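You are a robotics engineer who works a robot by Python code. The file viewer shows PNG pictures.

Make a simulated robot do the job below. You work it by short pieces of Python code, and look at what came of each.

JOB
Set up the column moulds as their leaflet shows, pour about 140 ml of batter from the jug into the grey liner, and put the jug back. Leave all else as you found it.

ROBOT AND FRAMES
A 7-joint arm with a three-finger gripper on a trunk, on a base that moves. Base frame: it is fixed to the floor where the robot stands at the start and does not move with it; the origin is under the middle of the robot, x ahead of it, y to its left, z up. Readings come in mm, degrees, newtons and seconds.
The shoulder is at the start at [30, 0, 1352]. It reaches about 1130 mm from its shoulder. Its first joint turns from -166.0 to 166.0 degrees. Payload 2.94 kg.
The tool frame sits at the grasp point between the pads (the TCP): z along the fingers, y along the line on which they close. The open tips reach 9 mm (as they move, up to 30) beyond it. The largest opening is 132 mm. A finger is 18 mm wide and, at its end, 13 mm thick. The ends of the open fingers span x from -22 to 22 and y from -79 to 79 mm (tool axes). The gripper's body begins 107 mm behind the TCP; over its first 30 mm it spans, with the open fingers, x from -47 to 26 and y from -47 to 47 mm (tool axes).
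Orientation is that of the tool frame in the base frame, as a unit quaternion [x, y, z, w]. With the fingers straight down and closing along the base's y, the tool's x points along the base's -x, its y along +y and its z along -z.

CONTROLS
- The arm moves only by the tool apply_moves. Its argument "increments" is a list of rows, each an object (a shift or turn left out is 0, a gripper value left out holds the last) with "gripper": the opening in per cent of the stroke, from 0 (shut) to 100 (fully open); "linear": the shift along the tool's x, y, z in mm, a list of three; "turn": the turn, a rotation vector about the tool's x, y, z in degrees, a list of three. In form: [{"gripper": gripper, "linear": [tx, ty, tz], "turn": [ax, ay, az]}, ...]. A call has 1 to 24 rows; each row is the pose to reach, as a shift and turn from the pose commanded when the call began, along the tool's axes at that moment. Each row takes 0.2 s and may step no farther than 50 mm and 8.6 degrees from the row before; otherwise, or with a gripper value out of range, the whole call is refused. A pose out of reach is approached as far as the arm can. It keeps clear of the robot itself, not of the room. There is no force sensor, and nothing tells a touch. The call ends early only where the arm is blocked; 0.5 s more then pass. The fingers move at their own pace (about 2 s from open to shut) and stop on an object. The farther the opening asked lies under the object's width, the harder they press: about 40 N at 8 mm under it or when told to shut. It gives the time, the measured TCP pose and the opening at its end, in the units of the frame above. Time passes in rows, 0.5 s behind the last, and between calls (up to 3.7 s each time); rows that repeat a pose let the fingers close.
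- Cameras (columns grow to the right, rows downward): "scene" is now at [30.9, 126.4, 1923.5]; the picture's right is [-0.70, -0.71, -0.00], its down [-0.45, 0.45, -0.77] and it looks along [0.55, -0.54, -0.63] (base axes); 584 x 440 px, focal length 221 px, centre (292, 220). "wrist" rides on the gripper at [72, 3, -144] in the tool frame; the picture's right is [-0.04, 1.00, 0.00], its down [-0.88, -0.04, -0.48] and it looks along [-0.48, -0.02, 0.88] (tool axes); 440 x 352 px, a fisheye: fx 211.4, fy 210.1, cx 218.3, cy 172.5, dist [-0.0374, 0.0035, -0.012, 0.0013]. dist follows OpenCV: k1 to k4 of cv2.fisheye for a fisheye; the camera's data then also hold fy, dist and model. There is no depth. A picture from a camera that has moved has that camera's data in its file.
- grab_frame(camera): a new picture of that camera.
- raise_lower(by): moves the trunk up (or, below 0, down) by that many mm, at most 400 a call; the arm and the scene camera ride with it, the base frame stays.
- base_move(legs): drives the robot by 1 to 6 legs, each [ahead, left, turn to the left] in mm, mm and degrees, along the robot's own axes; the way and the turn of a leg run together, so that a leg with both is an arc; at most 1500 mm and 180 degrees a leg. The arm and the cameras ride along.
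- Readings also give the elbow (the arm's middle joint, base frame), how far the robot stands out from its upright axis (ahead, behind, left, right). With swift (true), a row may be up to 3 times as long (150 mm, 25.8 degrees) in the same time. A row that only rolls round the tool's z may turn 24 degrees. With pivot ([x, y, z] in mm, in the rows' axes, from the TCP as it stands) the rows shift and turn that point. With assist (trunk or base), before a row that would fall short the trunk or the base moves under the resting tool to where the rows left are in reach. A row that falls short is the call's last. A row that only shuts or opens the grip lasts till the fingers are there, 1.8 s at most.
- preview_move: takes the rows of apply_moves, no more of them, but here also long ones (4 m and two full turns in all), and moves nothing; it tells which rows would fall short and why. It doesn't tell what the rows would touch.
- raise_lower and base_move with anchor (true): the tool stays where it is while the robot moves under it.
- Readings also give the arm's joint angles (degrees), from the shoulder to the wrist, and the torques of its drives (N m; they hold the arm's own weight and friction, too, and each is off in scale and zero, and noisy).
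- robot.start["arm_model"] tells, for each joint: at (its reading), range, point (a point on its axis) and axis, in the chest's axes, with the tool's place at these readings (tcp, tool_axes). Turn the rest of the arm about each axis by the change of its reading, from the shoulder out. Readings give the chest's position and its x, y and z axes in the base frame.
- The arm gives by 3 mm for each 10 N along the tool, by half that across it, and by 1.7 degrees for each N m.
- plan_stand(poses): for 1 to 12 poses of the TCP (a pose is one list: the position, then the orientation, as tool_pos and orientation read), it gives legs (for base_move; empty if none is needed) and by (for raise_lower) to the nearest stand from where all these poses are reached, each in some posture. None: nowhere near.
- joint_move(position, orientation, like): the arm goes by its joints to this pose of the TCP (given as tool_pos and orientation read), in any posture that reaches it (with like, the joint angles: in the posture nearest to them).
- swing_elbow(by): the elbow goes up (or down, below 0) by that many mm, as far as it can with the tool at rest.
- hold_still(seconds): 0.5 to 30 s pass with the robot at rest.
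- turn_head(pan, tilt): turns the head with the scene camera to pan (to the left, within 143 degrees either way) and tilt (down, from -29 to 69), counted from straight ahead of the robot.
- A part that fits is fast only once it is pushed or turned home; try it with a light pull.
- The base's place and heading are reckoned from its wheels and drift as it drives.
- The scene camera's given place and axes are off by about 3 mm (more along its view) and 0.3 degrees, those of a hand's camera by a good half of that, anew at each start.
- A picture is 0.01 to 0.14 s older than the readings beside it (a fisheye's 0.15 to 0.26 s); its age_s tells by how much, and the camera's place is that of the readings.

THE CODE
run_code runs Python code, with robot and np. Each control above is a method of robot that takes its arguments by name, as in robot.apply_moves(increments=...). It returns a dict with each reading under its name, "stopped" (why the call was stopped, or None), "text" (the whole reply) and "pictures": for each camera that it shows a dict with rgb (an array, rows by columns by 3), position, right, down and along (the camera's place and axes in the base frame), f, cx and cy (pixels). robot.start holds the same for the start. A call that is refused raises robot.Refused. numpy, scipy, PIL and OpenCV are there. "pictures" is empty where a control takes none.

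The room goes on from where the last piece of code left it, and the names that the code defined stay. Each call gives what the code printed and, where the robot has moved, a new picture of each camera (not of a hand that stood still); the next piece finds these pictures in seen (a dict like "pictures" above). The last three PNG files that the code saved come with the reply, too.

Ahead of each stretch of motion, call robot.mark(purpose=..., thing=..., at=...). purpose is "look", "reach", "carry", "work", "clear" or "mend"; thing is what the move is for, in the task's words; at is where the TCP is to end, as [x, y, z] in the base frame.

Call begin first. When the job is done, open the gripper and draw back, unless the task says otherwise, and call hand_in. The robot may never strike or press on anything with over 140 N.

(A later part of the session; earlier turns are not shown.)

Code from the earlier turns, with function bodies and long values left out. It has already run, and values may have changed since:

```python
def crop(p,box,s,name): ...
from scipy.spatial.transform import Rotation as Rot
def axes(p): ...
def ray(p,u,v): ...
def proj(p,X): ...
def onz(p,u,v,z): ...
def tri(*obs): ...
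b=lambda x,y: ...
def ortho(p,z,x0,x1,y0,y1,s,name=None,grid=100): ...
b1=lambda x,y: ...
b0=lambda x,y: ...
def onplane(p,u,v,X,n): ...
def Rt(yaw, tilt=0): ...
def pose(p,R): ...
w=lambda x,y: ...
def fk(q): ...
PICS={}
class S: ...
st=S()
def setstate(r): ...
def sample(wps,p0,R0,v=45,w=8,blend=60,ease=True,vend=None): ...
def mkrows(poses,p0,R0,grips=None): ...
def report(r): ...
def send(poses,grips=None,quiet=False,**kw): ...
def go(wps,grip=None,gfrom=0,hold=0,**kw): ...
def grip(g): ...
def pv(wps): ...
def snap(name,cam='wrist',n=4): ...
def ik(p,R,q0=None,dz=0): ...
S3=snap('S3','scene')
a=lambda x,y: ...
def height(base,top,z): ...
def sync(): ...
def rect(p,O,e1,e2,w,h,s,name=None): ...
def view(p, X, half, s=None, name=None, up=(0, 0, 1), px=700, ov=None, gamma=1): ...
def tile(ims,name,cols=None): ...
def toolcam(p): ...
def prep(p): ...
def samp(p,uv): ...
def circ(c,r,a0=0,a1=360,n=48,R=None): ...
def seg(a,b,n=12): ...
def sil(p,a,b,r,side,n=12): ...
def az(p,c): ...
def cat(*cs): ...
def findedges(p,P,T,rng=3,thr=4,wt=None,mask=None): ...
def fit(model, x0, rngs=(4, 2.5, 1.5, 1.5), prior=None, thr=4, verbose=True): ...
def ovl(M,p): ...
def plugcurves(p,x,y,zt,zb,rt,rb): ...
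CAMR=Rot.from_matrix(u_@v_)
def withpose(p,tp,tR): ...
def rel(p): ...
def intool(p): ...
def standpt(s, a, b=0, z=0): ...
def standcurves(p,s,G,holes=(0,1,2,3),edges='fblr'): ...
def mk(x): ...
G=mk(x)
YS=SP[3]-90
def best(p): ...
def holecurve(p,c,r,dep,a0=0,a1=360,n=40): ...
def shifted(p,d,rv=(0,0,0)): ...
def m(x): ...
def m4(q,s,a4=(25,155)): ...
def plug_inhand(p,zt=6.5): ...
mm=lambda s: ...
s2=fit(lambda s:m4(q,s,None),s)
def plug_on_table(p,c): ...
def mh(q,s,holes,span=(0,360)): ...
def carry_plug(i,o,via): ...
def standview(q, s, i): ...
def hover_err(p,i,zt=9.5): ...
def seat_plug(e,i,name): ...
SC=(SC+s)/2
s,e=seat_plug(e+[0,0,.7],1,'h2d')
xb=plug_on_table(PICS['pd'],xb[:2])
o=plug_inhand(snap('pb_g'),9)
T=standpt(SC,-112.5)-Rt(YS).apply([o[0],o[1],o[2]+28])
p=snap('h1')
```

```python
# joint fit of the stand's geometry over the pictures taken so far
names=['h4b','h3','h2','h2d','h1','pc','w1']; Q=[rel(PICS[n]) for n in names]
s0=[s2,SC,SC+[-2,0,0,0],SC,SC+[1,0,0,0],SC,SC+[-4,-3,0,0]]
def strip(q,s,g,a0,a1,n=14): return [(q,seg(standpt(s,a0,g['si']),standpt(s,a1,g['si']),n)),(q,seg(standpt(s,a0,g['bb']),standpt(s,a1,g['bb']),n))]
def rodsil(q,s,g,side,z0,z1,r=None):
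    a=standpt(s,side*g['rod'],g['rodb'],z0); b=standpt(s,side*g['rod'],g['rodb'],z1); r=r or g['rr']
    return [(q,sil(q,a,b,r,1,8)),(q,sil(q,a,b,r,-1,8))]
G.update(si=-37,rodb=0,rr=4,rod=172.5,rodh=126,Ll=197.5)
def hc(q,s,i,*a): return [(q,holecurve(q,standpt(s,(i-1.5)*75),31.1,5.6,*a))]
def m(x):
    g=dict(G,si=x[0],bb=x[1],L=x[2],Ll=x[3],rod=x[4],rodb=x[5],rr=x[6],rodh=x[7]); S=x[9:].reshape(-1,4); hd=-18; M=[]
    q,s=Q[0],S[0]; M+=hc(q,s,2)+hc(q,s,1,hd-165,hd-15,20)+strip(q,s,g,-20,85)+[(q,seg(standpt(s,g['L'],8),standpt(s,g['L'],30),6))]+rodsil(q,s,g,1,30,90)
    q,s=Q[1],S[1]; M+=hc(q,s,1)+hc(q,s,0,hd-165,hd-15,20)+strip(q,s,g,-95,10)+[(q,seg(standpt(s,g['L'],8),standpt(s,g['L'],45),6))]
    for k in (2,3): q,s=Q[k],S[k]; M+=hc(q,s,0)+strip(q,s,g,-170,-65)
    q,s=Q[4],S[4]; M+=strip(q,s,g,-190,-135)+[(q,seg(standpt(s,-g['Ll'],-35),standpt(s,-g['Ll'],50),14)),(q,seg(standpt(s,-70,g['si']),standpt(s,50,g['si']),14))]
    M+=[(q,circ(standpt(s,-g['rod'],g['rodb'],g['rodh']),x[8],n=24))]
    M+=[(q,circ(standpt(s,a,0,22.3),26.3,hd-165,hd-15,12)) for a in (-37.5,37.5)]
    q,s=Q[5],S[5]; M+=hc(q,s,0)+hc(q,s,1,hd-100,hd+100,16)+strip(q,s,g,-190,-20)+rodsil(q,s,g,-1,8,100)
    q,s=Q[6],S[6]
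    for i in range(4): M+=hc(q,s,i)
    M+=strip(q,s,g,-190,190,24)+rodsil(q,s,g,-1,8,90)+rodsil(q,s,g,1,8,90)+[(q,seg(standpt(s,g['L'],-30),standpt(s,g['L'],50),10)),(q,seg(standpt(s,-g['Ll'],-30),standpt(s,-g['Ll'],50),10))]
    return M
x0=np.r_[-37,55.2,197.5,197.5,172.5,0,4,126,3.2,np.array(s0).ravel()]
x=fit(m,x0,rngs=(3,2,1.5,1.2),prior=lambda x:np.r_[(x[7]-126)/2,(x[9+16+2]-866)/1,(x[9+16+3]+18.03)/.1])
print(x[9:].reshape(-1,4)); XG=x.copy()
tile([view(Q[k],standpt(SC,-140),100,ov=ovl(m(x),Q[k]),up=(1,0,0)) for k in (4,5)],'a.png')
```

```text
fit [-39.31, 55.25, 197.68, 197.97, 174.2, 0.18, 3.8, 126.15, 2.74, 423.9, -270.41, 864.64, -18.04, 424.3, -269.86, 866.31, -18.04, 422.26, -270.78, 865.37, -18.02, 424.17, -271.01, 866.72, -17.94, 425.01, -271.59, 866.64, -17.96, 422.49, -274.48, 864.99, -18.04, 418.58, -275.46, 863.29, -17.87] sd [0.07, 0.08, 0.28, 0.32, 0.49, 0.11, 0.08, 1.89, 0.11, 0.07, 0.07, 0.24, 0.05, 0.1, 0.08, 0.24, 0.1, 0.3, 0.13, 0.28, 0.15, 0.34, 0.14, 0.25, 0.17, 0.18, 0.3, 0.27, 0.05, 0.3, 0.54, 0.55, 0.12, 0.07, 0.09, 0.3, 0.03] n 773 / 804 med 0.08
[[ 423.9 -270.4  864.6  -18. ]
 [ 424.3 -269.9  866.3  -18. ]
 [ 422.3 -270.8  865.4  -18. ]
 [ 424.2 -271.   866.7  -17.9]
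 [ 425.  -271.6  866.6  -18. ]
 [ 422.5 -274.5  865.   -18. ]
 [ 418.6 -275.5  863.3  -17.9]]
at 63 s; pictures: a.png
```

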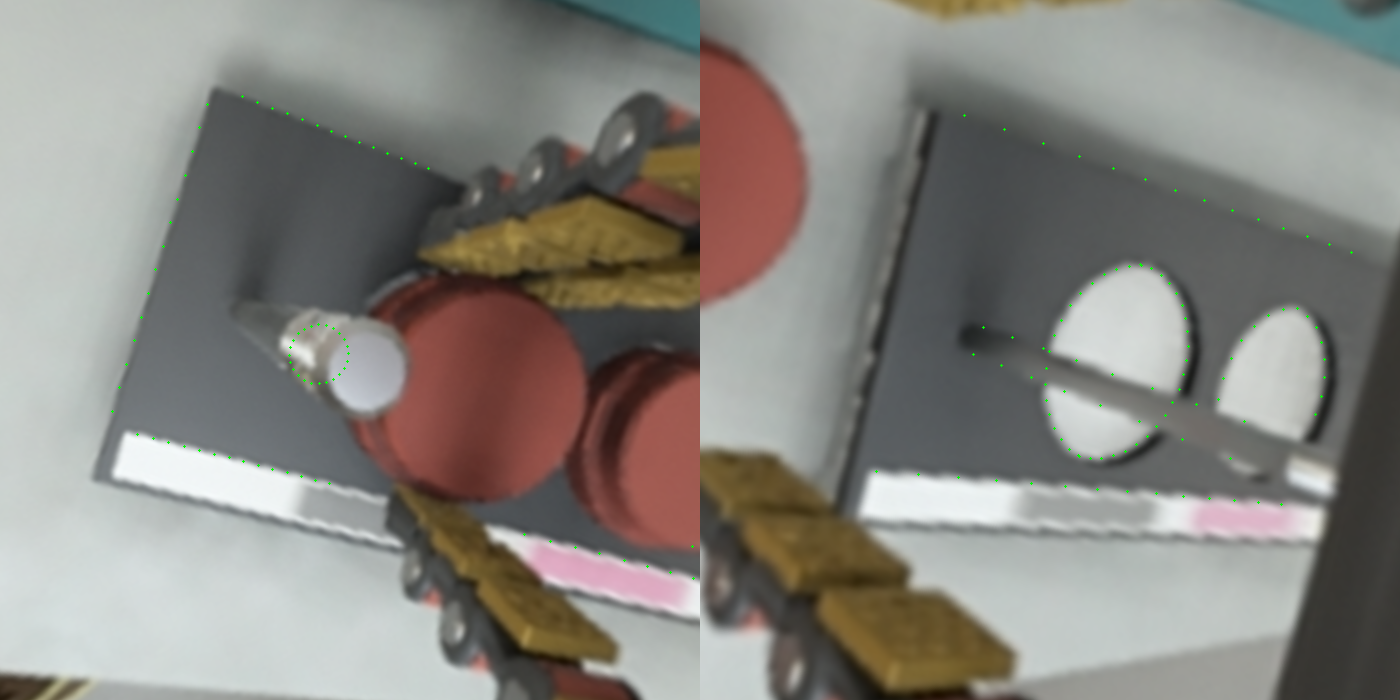

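```python
S=XG[9:].reshape(-1,4)
def tostand(s,X):
    h=np.radians(s[3]); d=np.array(X)-s[:3]; return np.array([d[0]*np.sin(h)-d[1]*np.cos(h),d[0]*np.cos(h)+d[1]*np.sin(h),d[2]])
def instand(q,s):
    z=dict(q); z['position']=tostand(s,q['position'])
    for k in ('right','down','along'): z[k]=tostand(np.r_[0,0,0,s[3]],q[k])
    return z
print(instand(Q[4],S[4])['position'])
X,e_=tri((instand(Q[4],S[4]),640/3-.5,377/3-.5),(instand(Q[6],S[6]),1097/3.2-.5,314/3.2-.5)); print(X,e_)
x0=XG.copy(); x0[4]=-X[0]; x0[5]=X[1]; x0[7]=X[2]; x0[8]=3
x=fit(m,x0,rngs=(3,2,1.5,1.2),prior=lambda x:np.r_[(x[7]-X[2])/1,(x[9+16+2]-866)/1,(x[9+16+3]+18.03)/.1]); XG=x.copy(); S=XG[9:].reshape(-1,4)
tile([view(Q[4],standpt(S[4],-x[4],0,x[7]),14,ov=ovl(m(x),Q[4]),up=(1,0,0)),view(Q[6],standpt(S[6],-x[4],0,x[7]-20),30,ov=ovl(m(x),Q[6])+[circ(standpt(S[6],-x[4],0,x[7]),3,n=12)[0]])],'a.png')
q=intool(PICS['h1']); oo=fit(lambda x:[(q,circ([x[0],x[1],x[2]],26.3,50,310,30))],o,prior=lambda x:[(x[2]-o[2])/.3])
Rm=Rot.from_matrix(axes(Q[4]))*CAMR.inv(); e=standpt(S[4],-112.5)-(st.cp+Rm.apply([oo[0],oo[1],oo[2]+28])); print(e)
```

```text
[-186.4    2.5  187.8]
[-172.9    0.5  139.1] [array([-0.2, -0. ]), array([-0.,  0.])]
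fit [-39.35, 55.24, 197.67, 198.1, 172.92, 0.3, 3.74, 138.93, 2.94, 423.92, -270.41, 864.65, -18.06, 424.31, -269.85, 866.22, -18.04, 422.29, -270.79, 865.33, -18.02, 424.17, -271.01, 866.72, -17.95, 425.02, -271.72, 866.54, -17.99, 422.5, -274.59, 864.88, -17.99, 418.56, -275.45, 863.24, -17.87] sd [0.07, 0.08, 0.28, 0.32, 0.4, 0.09, 0.08, 0.98, 0.06, 0.07, 0.07, 0.24, 0.05, 0.1, 0.08, 0.24, 0.1, 0.3, 0.13, 0.29, 0.15, 0.33, 0.13, 0.25, 0.17, 0.18, 0.3, 0.27, 0.05, 0.3, 0.54, 0.55, 0.11, 0.07, 0.09, 0.3, 0.03] n 789 / 804 med 0.09
fit [-0.94, -0.74, 8.53] sd [0.23, 0.13, 0.27] n 27 / 30 med 0.36
[ 1.7 -0.5 -7.2]
at 63 s; pictures: a.png
```

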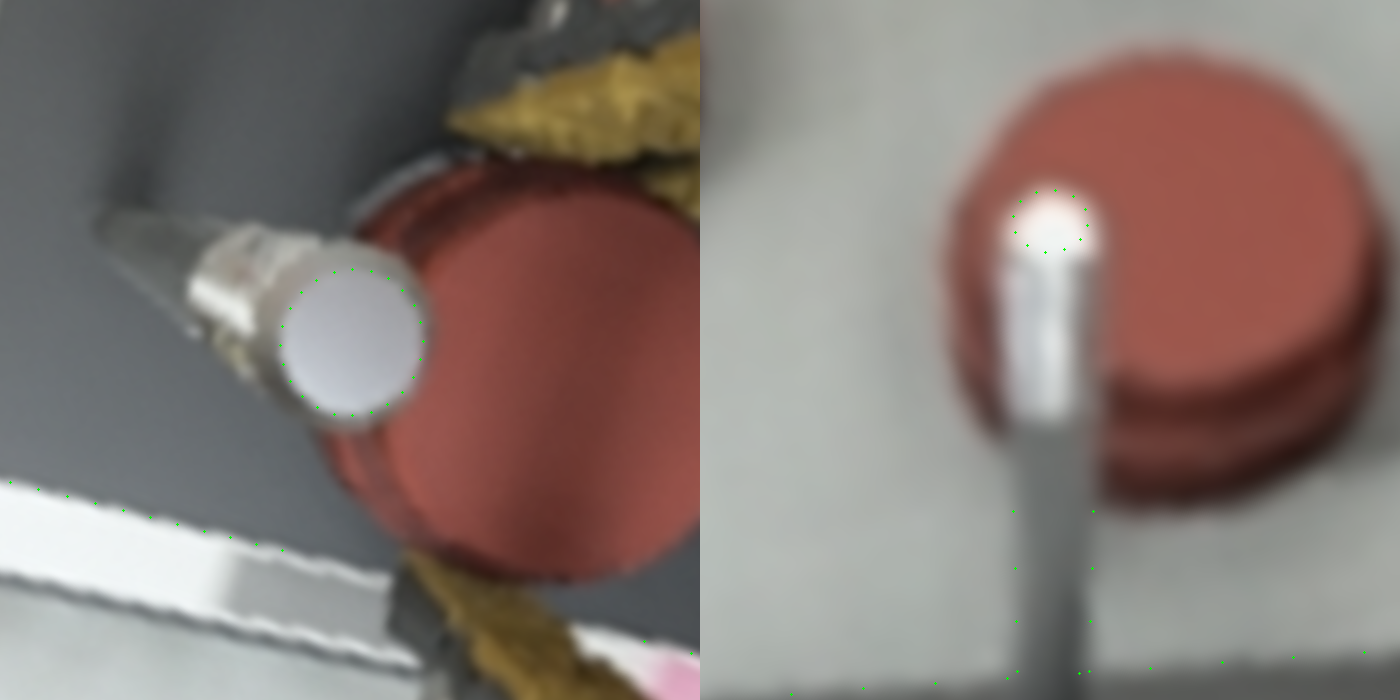

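```python
G.update(si=-39.35,bb=55.24,L=197.8,rod=172.7,rodb=0.1,rr=3.8,rodh=139,rt=2.95)
e=standpt(S[4],-112.5)-(st.cp+Rm.apply([o[0]-.1,o[1]-.1,o[2]+28])); print(e)
go([(st.cp+[e[0],e[1],-1.5],Rt(YS),0.1),(st.cp+e+[0,0,-5],Rt(YS))],v=7,ease=False)
robot.mark(purpose="clear",thing="plug",at=[float(x) for x in st.cp])
grip(62)
p=snap('h1d'); q=rel(p); hd=-18
def mleft(q,s): return strip(q,s,G,-190,-135)+[(q,seg(standpt(s,-G['L'],-35),standpt(s,-G['L'],50),14)),(q,seg(standpt(s,-70,G['si']),standpt(s,50,G['si']),14))]+[(q,circ(standpt(s,a,0,22.3),26.3,hd-165,hd-15,12)) for a in (-37.5,37.5)]
s=fit(lambda s:mleft(q,s),S[4])
x=fit(lambda x:[(q,circ(standpt(s,*x),26.3,hd-200,hd+20,30))],[-112.5,0,22.3],prior=lambda x:[(x[0]+112.5)/.5])
crop(p,(130,30,310,250),4.5,'a.png')
```

```text
[ 0.9 -0.9 -7.5]
t 64.3 pos [ 457.2 -167.8  897.7] err [-2.8 -3.5 -0.1] rot err [-0.23, 0.12, -0.19] grip 59.3 stop None 
  q [41.4, 8.0, 43.6, 101.7, -0.4, 26.4, 53.9] tau [-1.75, -16.95, -27.91, -5.21, 0.01, 0.17, -0.09] trunk 285.0
t 65.2 pos [ 456.5 -167.5  897.4] err [-3.5 -3.2 -0.4] rot err [-0.23, 0.12, -0.19] grip 82.1 stop None 
  q [41.5, 8.1, 43.6, 101.6, -0.4, 26.4, 53.9] tau [-0.2, -17.1, -29.36, -5.67, -0.09, -0.09, -0.04] trunk 285.0
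fit [423.98, -272.92, 866.91, -17.87] sd [0.15, 0.11, 0.22, 0.06] n 67 / 80 med 0.14
fit [-112.27, 0.02, 20.51] sd [0.39, 0.11, 0.56] n 28 / 30 med 0.13
at 65 s; pictures: scene, wrist, a.png
```

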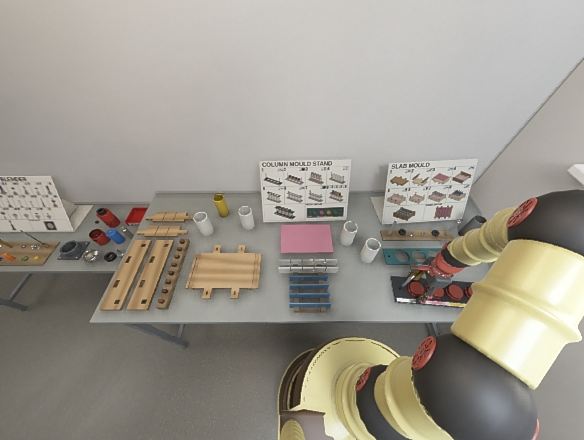

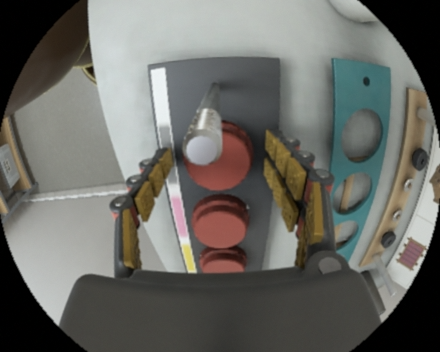

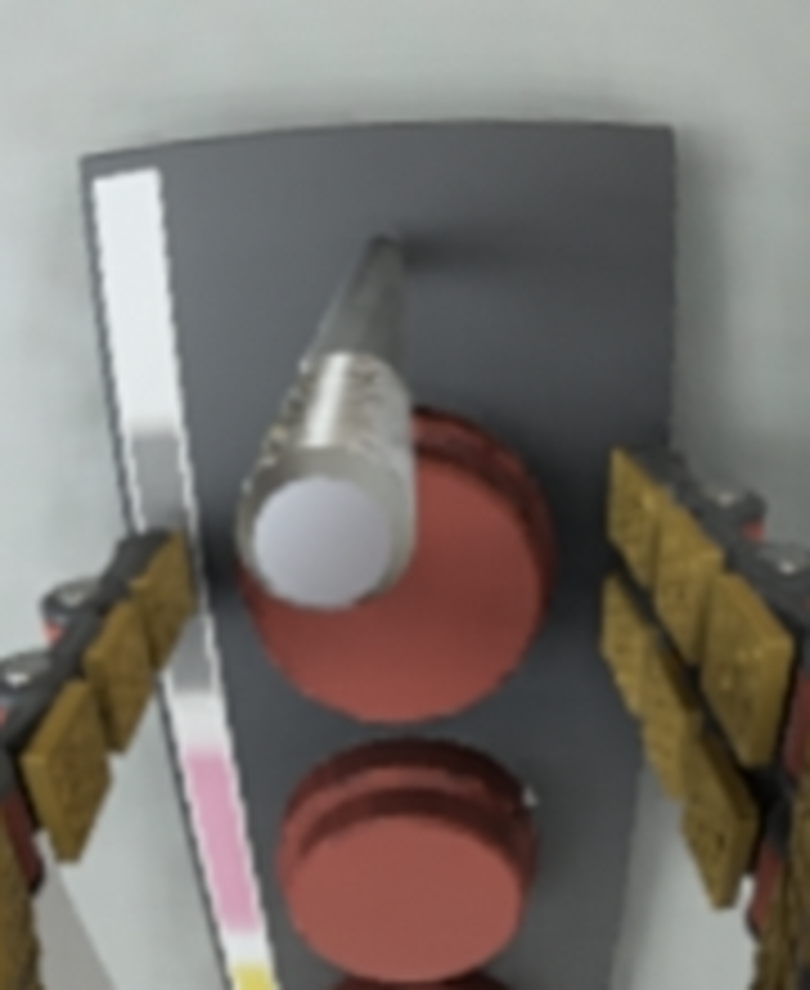

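```python
def cylcurves(q,x,y,zb,zt,r,ri=None,bottom=True,sides=(1,-1),top=(0,360),zs=None):
    a=az(q,(x,y)); M=[]
    M.append((q,circ([x,y,zt],r,a+100,a+260,20)))
    if ri: M.append((q,circ([x,y,zt],ri,a-80,a+80,20)))
    z0,z1=zs or (zb+10,zt-8)
    for sd in sides: M.append((q,sil(q,[x,y,z0],[x,y,z1],r,sd,10)))
    if bottom: M.append((q,circ([x,y,zb],r,a-70,a+70,14)))
    return M
bp={n:best(PICS[n]) for n in PICS if 'dist' in PICS[n]}
print('T4',height((bp['pc'],950/3,325/3),(bp['pc'],1098/3,407/3),850))
print('T2',height((bp['l2'],331,46),(bp['l2'],368,83),850))
m=lambda x:cylcurves(bp['pc'],x[0],x[1],850,x[2],x[3],x[4])
B,T=height((bp['pc'],950/3,325/3),(bp['pc'],1098/3,407/3),850)
x4=fit(m,[T[0],T[1],T[2],31,28],rngs=(5,3,2,1.2))
im1=view(bp['pc'],[x4[0],x4[1],915],80,ov=ovl(m(x4),bp['pc']))
m=lambda x:cylcurves(bp['l2'],x[0],x[1],850,x[2],x[3],x[4])
B,T=height((bp['l2'],331,46),(bp['l2'],368,83),850)
x2=fit(m,[T[0],T[1],T[2],31,28],rngs=(5,3,2,1.2))
tile([im1,view(bp['l2'],[x2[0],x2[1],915],80,ov=ovl(m(x2),bp['l2']))],'a.png')
```

```text
T4 (array([646.8, -50.4, 850. ]), array([647. , -50. , 956.1]))
T2 (array([943.1, 452.6, 850. ]), array([946.2, 450.2, 962.1]))
fit [648.2, -51.09, 957.99, 30.89, 27.27] sd [0.4, 0.33, 0.6, 0.19, 0.16] n 70 / 74 med 0.15
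fit [947.14, 452.29, 960.98, 30.61, 27.04] sd [0.28, 0.36, 0.54, 0.19, 0.19] n 72 / 74 med 0.09
at 65 s; pictures: a.png
```

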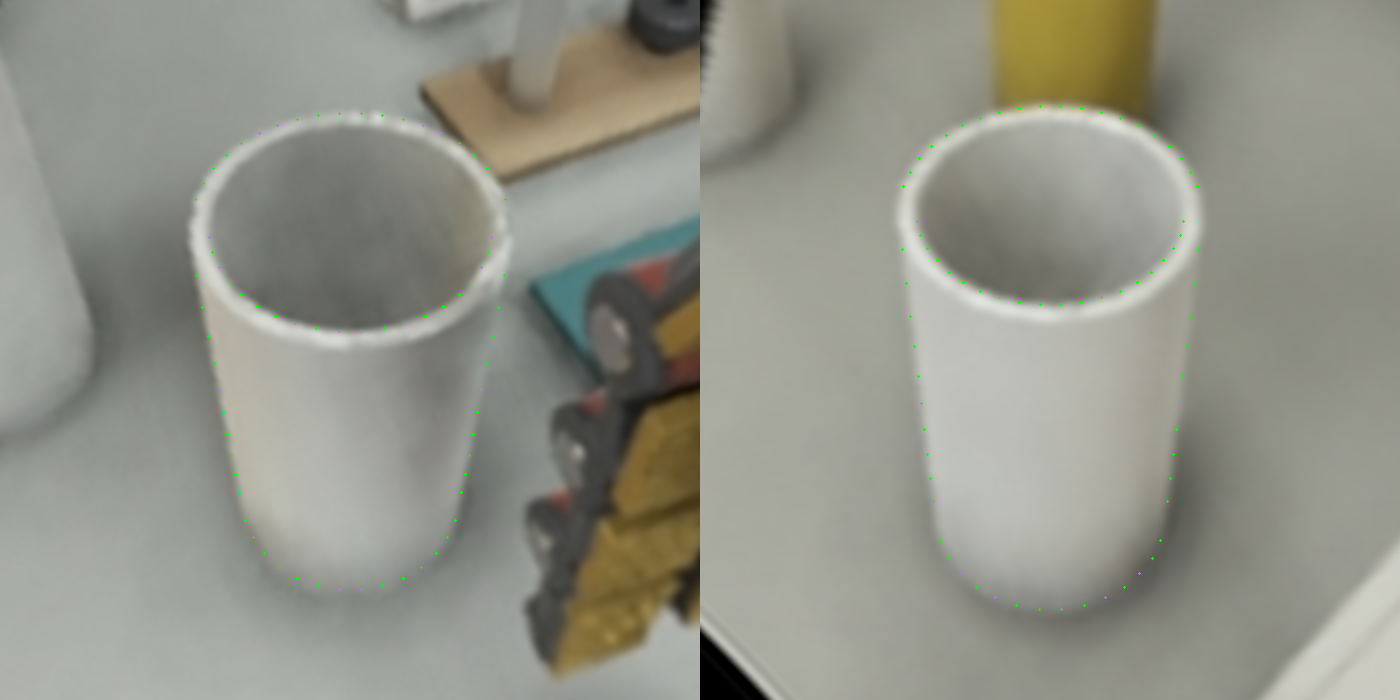

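```python
print('T1',height((bp['pa'],1295/3.2,478/3.2),(bp['pa'],1415/3.2,585/3.2),850), onz(S3,201.5,216.5,960), 'T2',onz(S3,245.5,210.5,960))
print('T3',onz(S3,350.5,226,960),'T4',onz(S3,373.5,243.3,960))
m=lambda x:[(bp['pa'],sil(bp['pa'],[x[0],x[1],862],[x[0],x[1],935],30.6,sd,10)) for sd in (1,-1)]+[(bp['pa'],circ([x[0],x[1],850],30.6,az(bp['pa'],x)-70,az(bp['pa'],x)+70,14))]
x1=fit(m,[953,650],rngs=(5,3,2,1.2))
view(bp['pa'],[x1[0],x1[1],905],80,ov=ovl(m(x1),bp['pa']),name='a.png');
R1=Rt(30,13)
pv([(st.cp+[0,0,150],Rt(YS)),([700,200,1050],Rt(-30,5)),([x1[0]+2,x1[1]+5,1010],R1),([x1[0]+2,x1[1]+5,940],R1)])
print(ik([x1[0],x1[1],940],R1),ik(standpt(SC,112.5,0,100),Rt(YS,13)))
```

```text
T1 (array([960.3, 675.5, 850. ]), array([962.7, 674.1, 962. ])) [955.7 647.4 960. ] T2 [946.5 448.6 960. ]
T3 [752.4   7.  960. ] T4 [647.2 -51.9 960. ]
fit [958.33, 659.93] sd [0.31, 0.47] n 27 / 34 med 0.23
every row is in reach
(array([-43.7,  62.9,  13.8,  32.8,  -0.3,  57.3,   0.7]), np.float64(3.921783970931833e-12)) (array([ 54.8,  16.1,  36.1,  86.1, -15.3,  32.5,  52.3]), np.float64(4.898108710339695e-13))
at 65 s; pictures: scene, wrist, a.png
```

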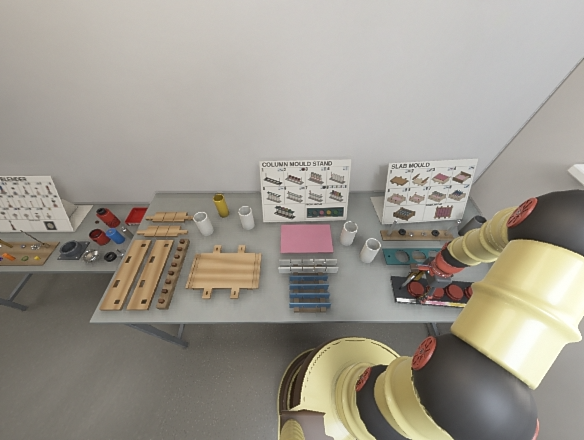

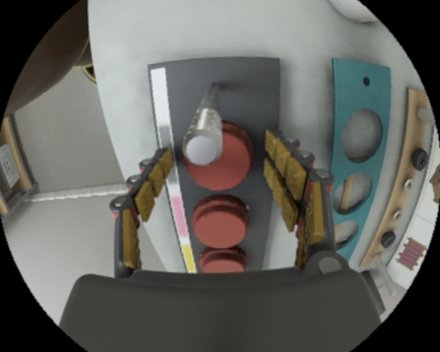

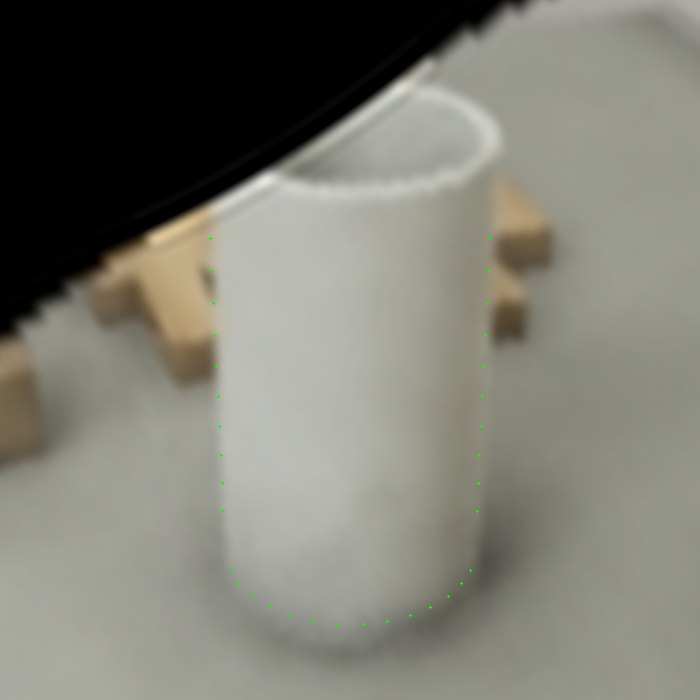

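```python
robot.mark(purpose="reach",thing="tube",at=[958,657,942])
R1=Rt(30,12)
go([(st.cp+[0,0,165],Rt(YS),25),([680,230,1075],Rt(-35,5),200),([952,654,1012],R1)],grip=66,v=48,w=8.4)
p=snap('t1'); q=rel(p)
m=lambda x:cylcurves(q,x[0],x[1],x[2]-110,x[2],x[3],x[4])
x1=fit(m,[958,657,964,30.6,27.3],rngs=(6,3,2,1.2))
view(q,[x1[0],x1[1],915],80,ov=ovl(m(x1),q),name='a.png');
```

```text
t 72.0 pos [ 951.4  653.4 1008.7] err [-0.6 -0.6 -3.3] rot err [-0.37, 0.15, -0.33] grip 86.7 stop None 
  q [-43.4, 56.9, 11.5, 38.1, -0.5, 61.4, 0.9] tau [-0.02, -31.12, -43.85, -10.72, -0.01, -0.37, -0.02] trunk 285.0
fit [958.49, 653.73, 960.93, 30.46, 27.11] sd [1.0, 0.48, 2.02, 0.39, 0.3] n 73 / 74 med 0.17
at 72 s; pictures: scene, wrist, a.png
```

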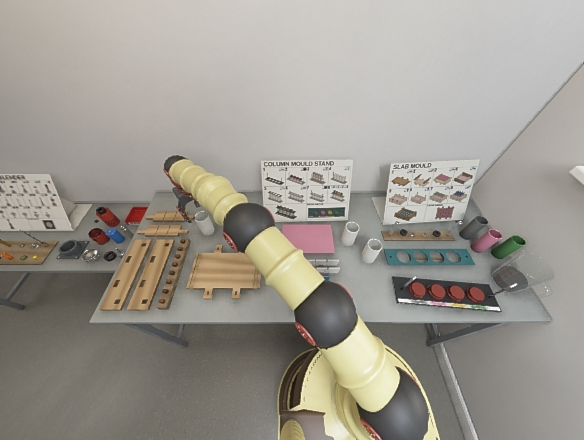

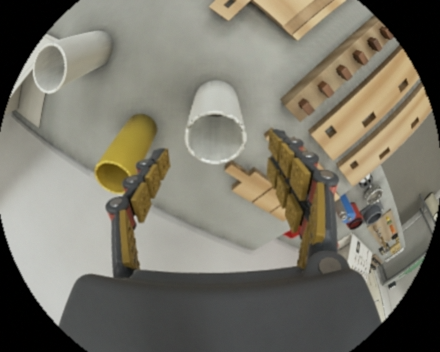

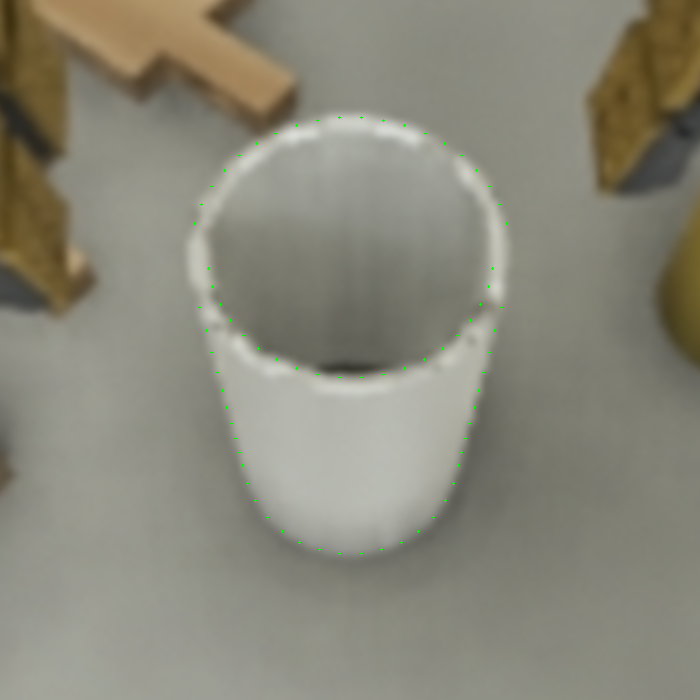

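```python
go([([957.6,653.3,985],R1,15),([957.6,653.3,945],R1)],v=30); grip(36)
p=snap('t1g'); q=intool(p)
def held_cyl(q,x,r=30.4,ri=27.2,Lc=110,rim=True):
    # x: top centre (3), lean of the axis (2), in the frame of q; base attitude Rb maps local z to 'up'
    c=np.array(x[:3]); R=Rot.from_rotvec(np.radians([x[3],x[4],0]))*q['Rb']; up=R.apply([0,0,1.])
    d=R.inv().apply(np.array(q['position'])-c); a=np.degrees(np.arctan2(d[1],d[0]))
    M=[(q,circ(c,r,a+125,a+235,16,R)),(q,circ(c,ri,a-70,a+70,20,R)),(q,circ(c-up*Lc,r,a-60,a+60,16,R))]
    for sd in (1,-1): M.append((q,sil(q,c-up*(Lc-4),c-up*35,r,sd,12)))
    return M
def inhand_cyl(p,x0,tilt,pr=None,show=None,**kw):
    q=intool(p); q['Rb']=Rt(0,tilt).inv(); 
    x=fit(lambda x:held_cyl(q,x,**kw),x0,rngs=(4,2.5,1.5,1.2),prior=pr or (lambda x:np.r_[x[3:5]/1.5]))
    R=Rot.from_rotvec(np.radians([x[3],x[4],0]))*q['Rb']; up=R.apply([0,0,1.])
    if show: view(q,x[:3]-up*35,70,ov=ovl(held_cyl(q,x,**kw),q),up=(0,0,-1),name=show,px=900)
    return x,up
x0=np.r_[Rt(0,12).inv().apply([0,0,18]),0,0]
xt,up=inhand_cyl(p,x0,12,show='a.png')
```

```text
t 74.0 pos [955.6 649.8 942.5] err [-2.  -3.5 -2.5] rot err [-0.37, 0.15, -0.33] grip 86.7 stop None 
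  q [-43.1, 60.6, 13.6, 36.7, -0.4, 57.0, 0.6] tau [-0.27, -31.26, -39.48, -11.54, -0.09, -0.38, -0.01] trunk 285.0
t 75.4 pos [956.7 649.  942.8] err [-0.9 -4.3 -2.2] rot err [-0.31, 0.27, -0.07] grip 58.8 stop None 
  q [-43.0, 60.8, 13.5, 36.6, -0.1, 57.1, 0.1] tau [-0.38, -30.99, -38.19, -11.36, -0.16, -0.14, -0.01] trunk 285.0
fit [-3.83, -0.1, -17.99, 0.09, -0.06] sd [0.16, 0.15, 0.27, 0.12, 0.11] n 73 / 76 med 0.14
at 75 s; pictures: scene, wrist, a.png
```

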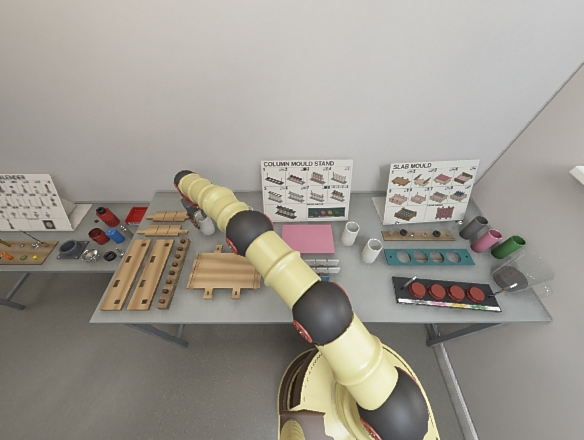

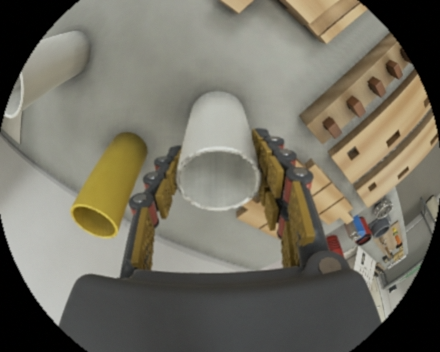

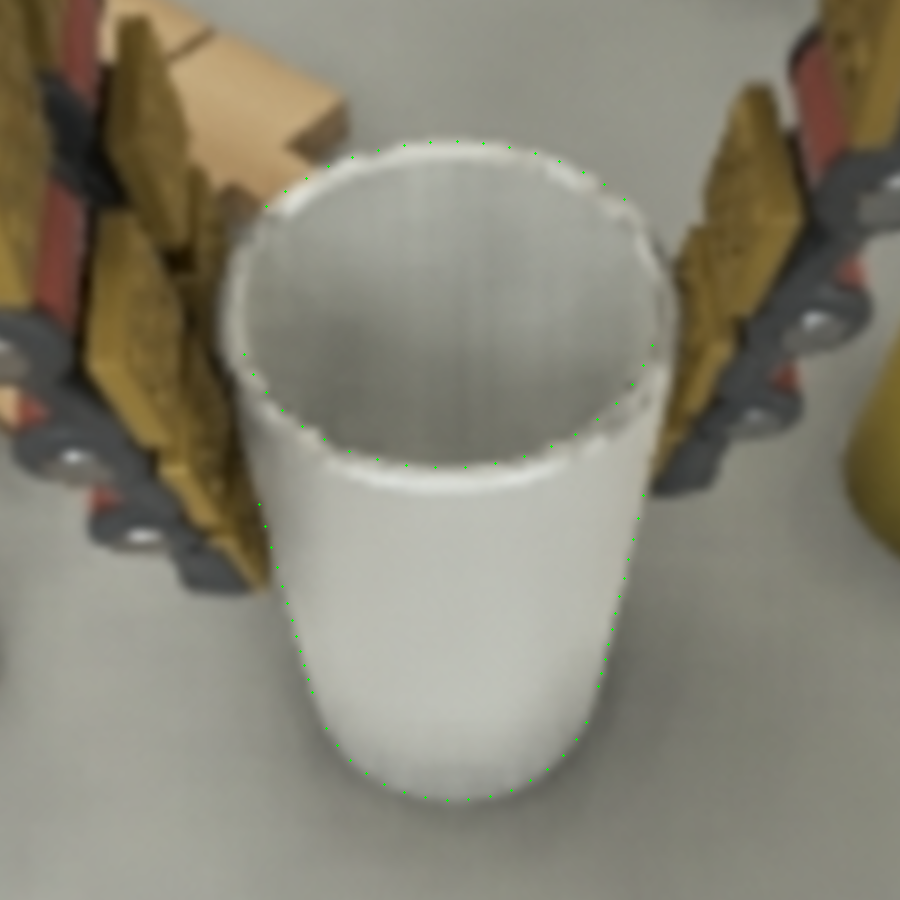

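```python
SC=np.array([424.1,-270.6,865.8,-18.02]); YS=SC[3]-90
robot.mark(purpose="carry",thing="tube",at=[389,-378,985])
Rp=Rt(YS,12); bot=xt[:3]-110*up
T=standpt(SC,112.5,0,22.3+7)-Rp.apply(bot); print(T)
wps=[(st.cp+[-5,-3,140],R1,70),([680,200,1130],Rt(-35,12),200),(standpt(SC,40,10,262),Rt(YS+5,12),70),(T+[0,0,60],Rp,25),(T,Rp)]
pv(wps); go(wps,v=48,w=8.4)
p=snap('t1h'); crop(p,(90,0,350,280),4,'a.png')
```

```text
[ 389.6 -377.5  986.7]
every row is in reach
t 83.2 pos [ 387.  -383.8  989.3] err [-2.6 -6.3  2.6] rot err [0.03, 0.22, -0.08] grip 58.8 stop None 
  q [55.2, 13.4, 37.6, 83.7, -13.1, 36.6, 49.9] tau [0.48, -19.72, -36.89, -9.05, -0.29, -0.39, 0.0] trunk 285.0
at 83 s; pictures: scene, wrist, a.png
```

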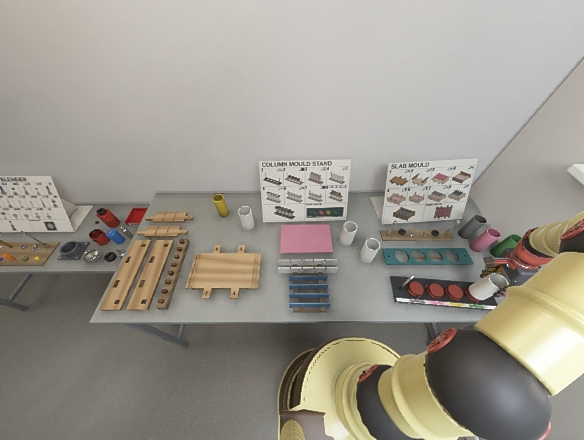

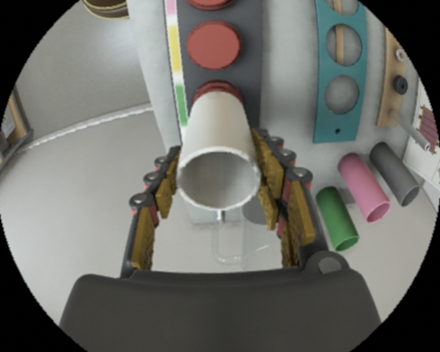

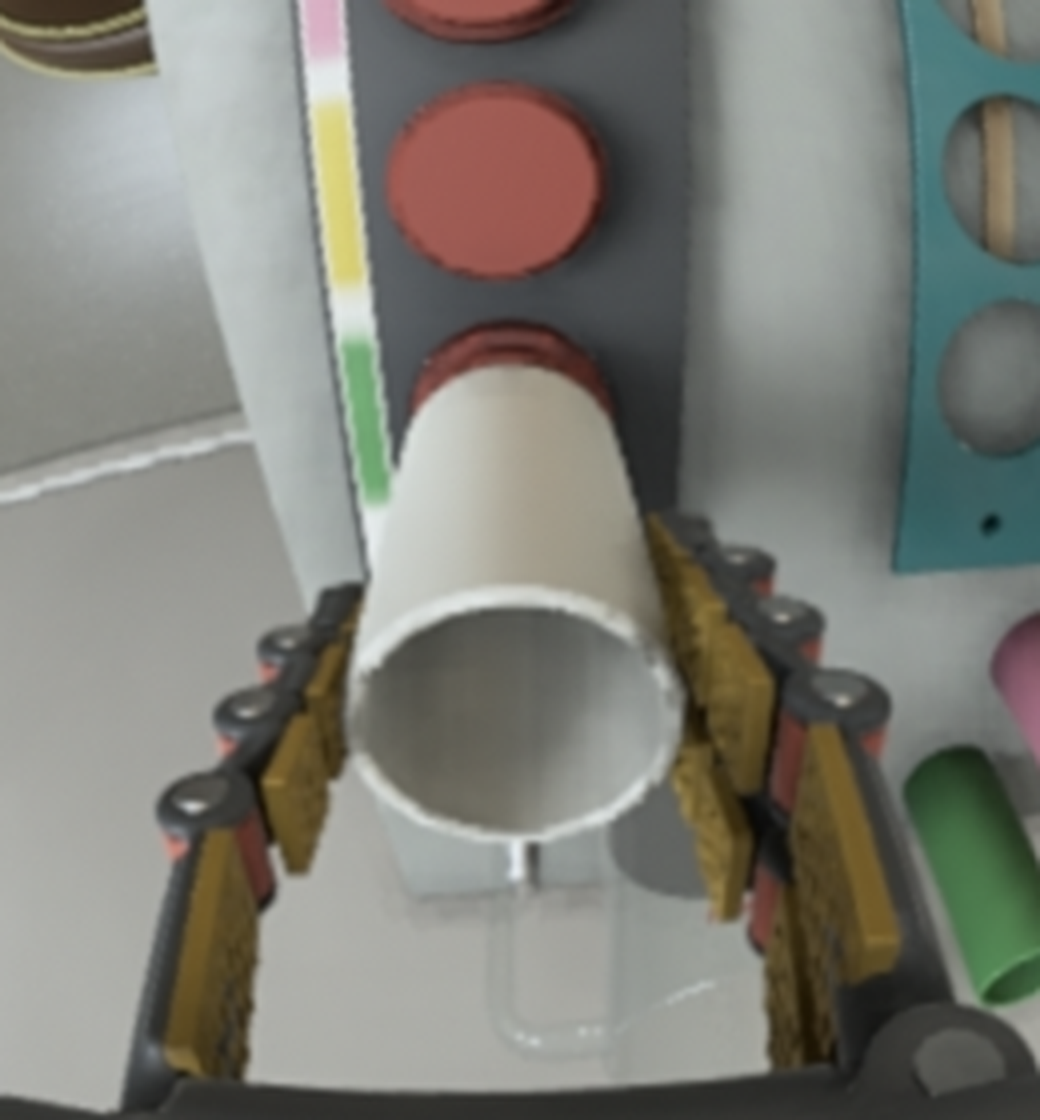

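```python
def tube_hover(p,i,xt,tilt,show='a.png'):
    q=rel(p); a=(i-1.5)*75; hd=-18
    def m(x):
        s=x[:4]; M=strip(q,s,G,max(a-130,-190),a-5)
        if i>=1: M+=[(q,circ(standpt(s,a-75+x[4],x[5],22),26.3,n=32))]
        else: M+=[(q,seg(standpt(s,-G['L'],-35),standpt(s,-G['L'],50),14))]
        if i>=2: M+=[(q,circ(standpt(s,a-150,0,22),26.3,hd-140,hd-40,10))]
        M+=[(q,circ(standpt(s,a+x[6],x[7],0),30.3,hd+30,hd+150,20))]
        for j in range(max(i-1,0),i+1):
            for sg in (-1,1): M+=[(q,seg(standpt(s,(j-1.5)*75+sg*x[8],-43),standpt(s,(j-1.5)*75+sg*x[8],-48),4))]
        return M
    x=fit(m,np.r_[SC,0,0,0,0,29.5],rngs=(4,2.5,1.5,1.2),prior=lambda x:np.r_[x[4:8]/.6,(x[8]-29.5)/1,(x[3]-SC[3])/.15])
    xt,up=inhand_cyl(p,xt,tilt); Rm=Rot.from_matrix(axes(q))*CAMR.inv()
    B=p['cp']+Rm.apply(xt[:3]-110*up); e=standpt(x,a+x[6],x[7],22)-B
    print('to go',np.round(e,2).tolist(),'axis lean deg',np.round(np.degrees(Rm.apply(up)[:2]),2).tolist())
    view(q,standpt(x,a-30,0,20),85,ov=ovl(m(x),q)+[circ(B,30.4,n=40)[0]],up=(1,0,0),name=show,px=900)
    return x,xt,up,e
xs,xt,up,e=tube_hover(p,3,xt,12)
```

```text
fit [425.02, -267.04, 862.9, -18.04, -1.22, -0.71, 1.9, -0.1, 30.17] sd [0.13, 0.19, 0.53, 0.12, 0.29, 0.21, 0.27, 0.35, 0.25] n 85 / 106 med 0.25
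fit [-3.88, -0.21, -18.27, -0.04, 0.18] sd [0.15, 0.13, 0.29, 0.12, 0.1] n 70 / 76 med 0.17
to go [0.33, 1.45, -10.49] axis lean deg [0.15, -0.12]
at 83 s; pictures: a.png
```

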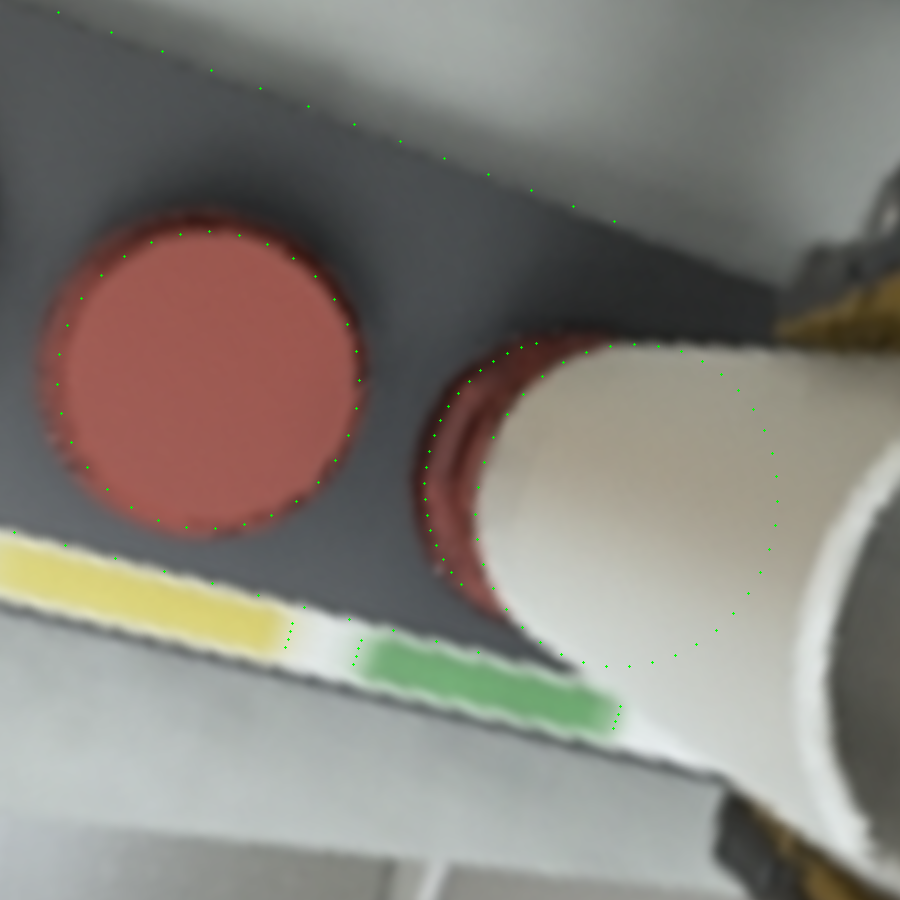

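```python
qa=rel(PICS['pb_g']); qb=rel(PICS['h1d']); qc=rel(PICS['pd'])
tile([view(qb,standpt(SC,-37.5,0,10),40,gamma=.6),view(qb,standpt(SC,37.5,0,10),40,gamma=.6),view(qc,[xb[0],xb[1],864],40,gamma=.6),view(intool(PICS['pb']),[0,-1,20],40,gamma=.6,up=(0,0,-1))],'a.png',2)
```

```text
at 83 s; pictures: a.png
```

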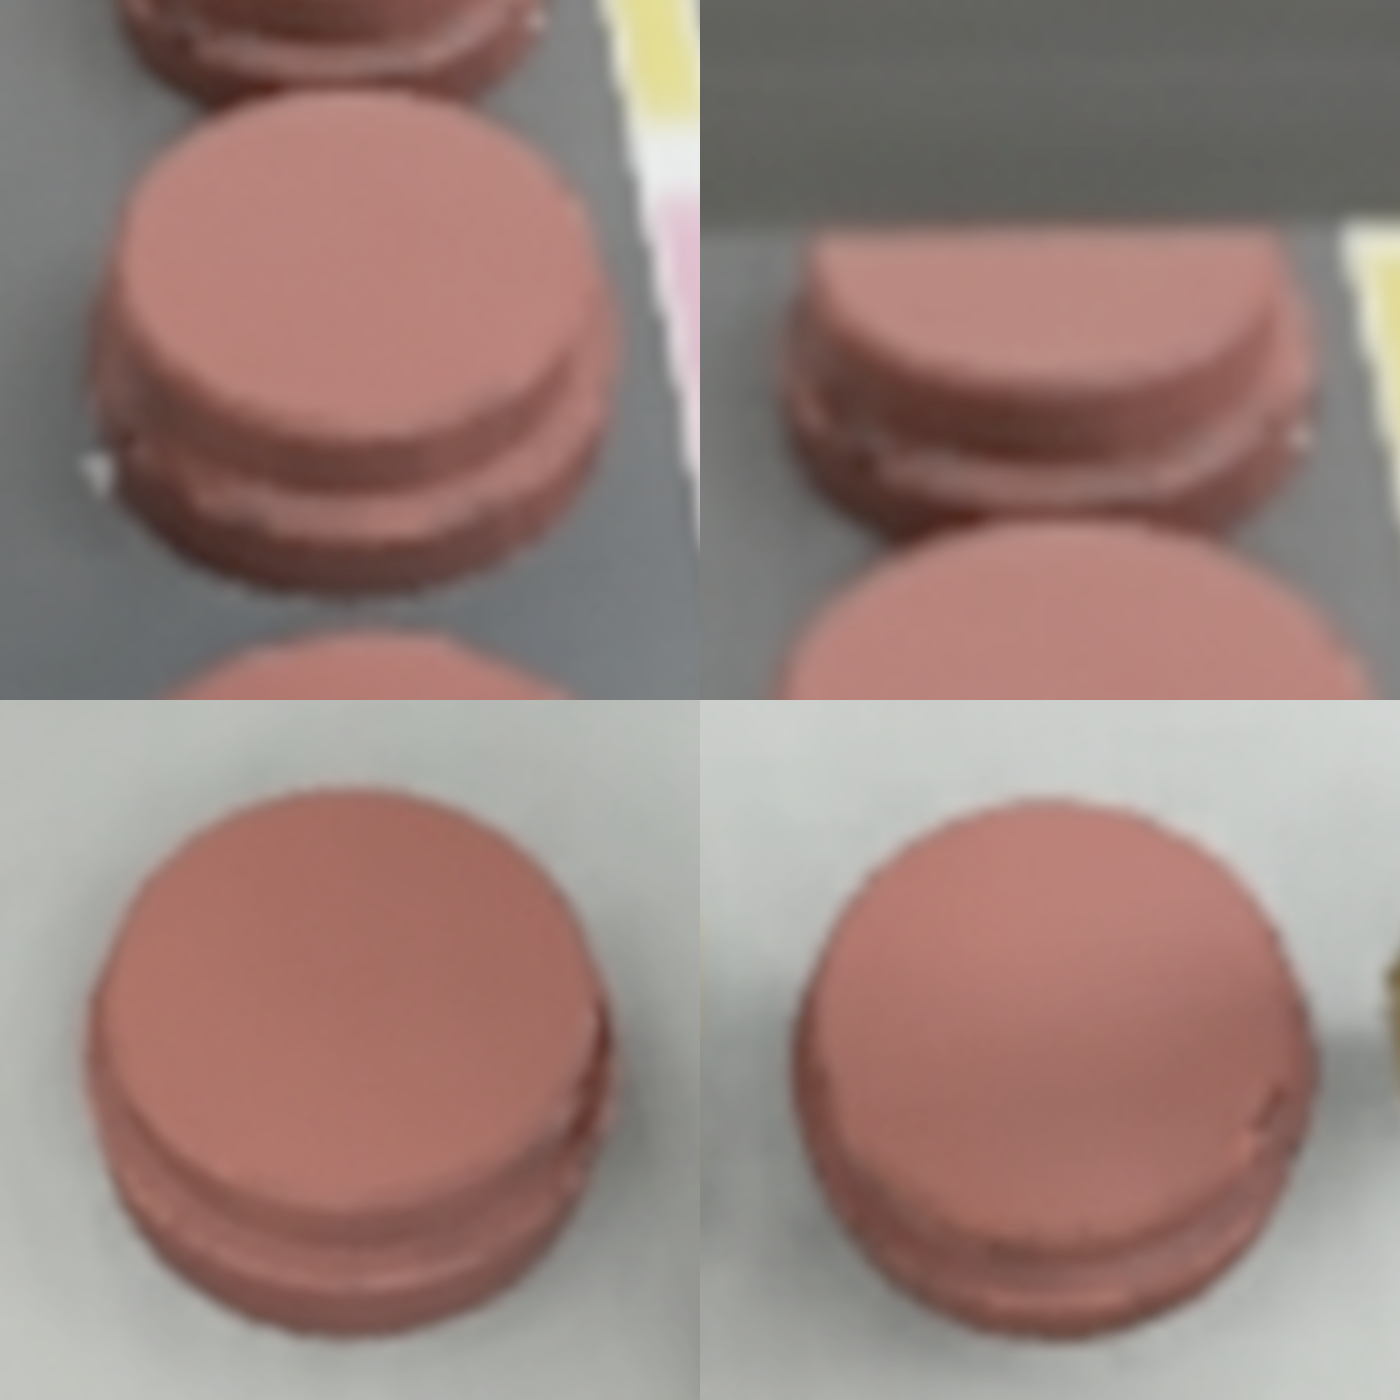

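```python
DK=dict(wt=(-1,0,0)); GR=dict(wt=(0,.5,.5)); hd=-18
PG=dict(rt=26.3,zt=22,rs=29.7,zs=10,rr=31)
def plugm(q,s,a,b,ah,pg,full=True,top=True,span=55):
    M=[(q,circ(standpt(s,a,b,pg['zs']),pg['rs'],hd+90-span,hd+90+span,16),DK),(q,circ(standpt(s,ah,0,0),pg['rr'],hd+90-span,hd+90+span,16),GR)]
    if top: M+=[(q,circ(standpt(s,a,b,pg['zt']),pg['rt'],hd+90-span,hd+90+span,16),DK)]
    if full: M+=[(q,circ(standpt(s,a,b,pg['zt']),pg['rt'],hd-160,hd-20,20),DK)]
    return M
cal=[('h4d',3),('h3d',2),('h2d',1)]; CQ=[rel(PICS[n]) for n,_ in cal]
def m(x):
    pg=dict(rt=x[0],zt=x[1],rs=x[2],zs=x[3],rr=x[4]); M=[]
    for k,(n,i) in enumerate(cal):
        s=x[5+6*k:9+6*k]; d=x[9+6*k:11+6*k]; q=CQ[k]; a=(i-1.5)*75
        M+=hc(q,s,i-1)+strip(q,s,G,max(a-130,-190),a-35)+plugm(q,s,a+d[0],d[1],a,pg)
        if i<3: M+=plugm(q,s,a+75+x[3+6*k],x[4+6*k],a+75,pg,span=45)
    return M
x=fit(m,np.r_[26.3,22,29.7,10,31,424.3,-270.35,864.3,-18,0,0,424.2,-271,867,-18,0,0,424.1,-271,866.6,-18,0,0],rngs=(1.5,1.2,1))
PG=dict(rt=x[0],zt=x[1],rs=x[2],zs=x[3],rr=x[4])
view(CQ[1],standpt(SC,75,0,10),75,ov=ovl(m(x),CQ[1]),gamma=.7,name='a.png',px=1100,up=(1,0,0));
```

```text
fit [26.42, 22.42, 30.68, 10.82, 31.04, 424.27, -270.32, 864.37, -17.99, -0.18, 0.23, 424.15, -270.9, 867.47, -18.06, -1.08, 0.07, 424.08, -271.04, 866.98, -17.97, 0.26, -0.67] sd [0.07, 0.32, 0.15, 0.35, 0.09, 0.1, 0.08, 0.2, 0.12, 0.22, 0.18, 0.07, 0.08, 0.17, 0.07, 0.19, 0.14, 0.13, 0.09, 0.17, 0.07, 0.16, 0.15] n 523 / 544 med 0.13
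at 83 s; pictures: a.png
```

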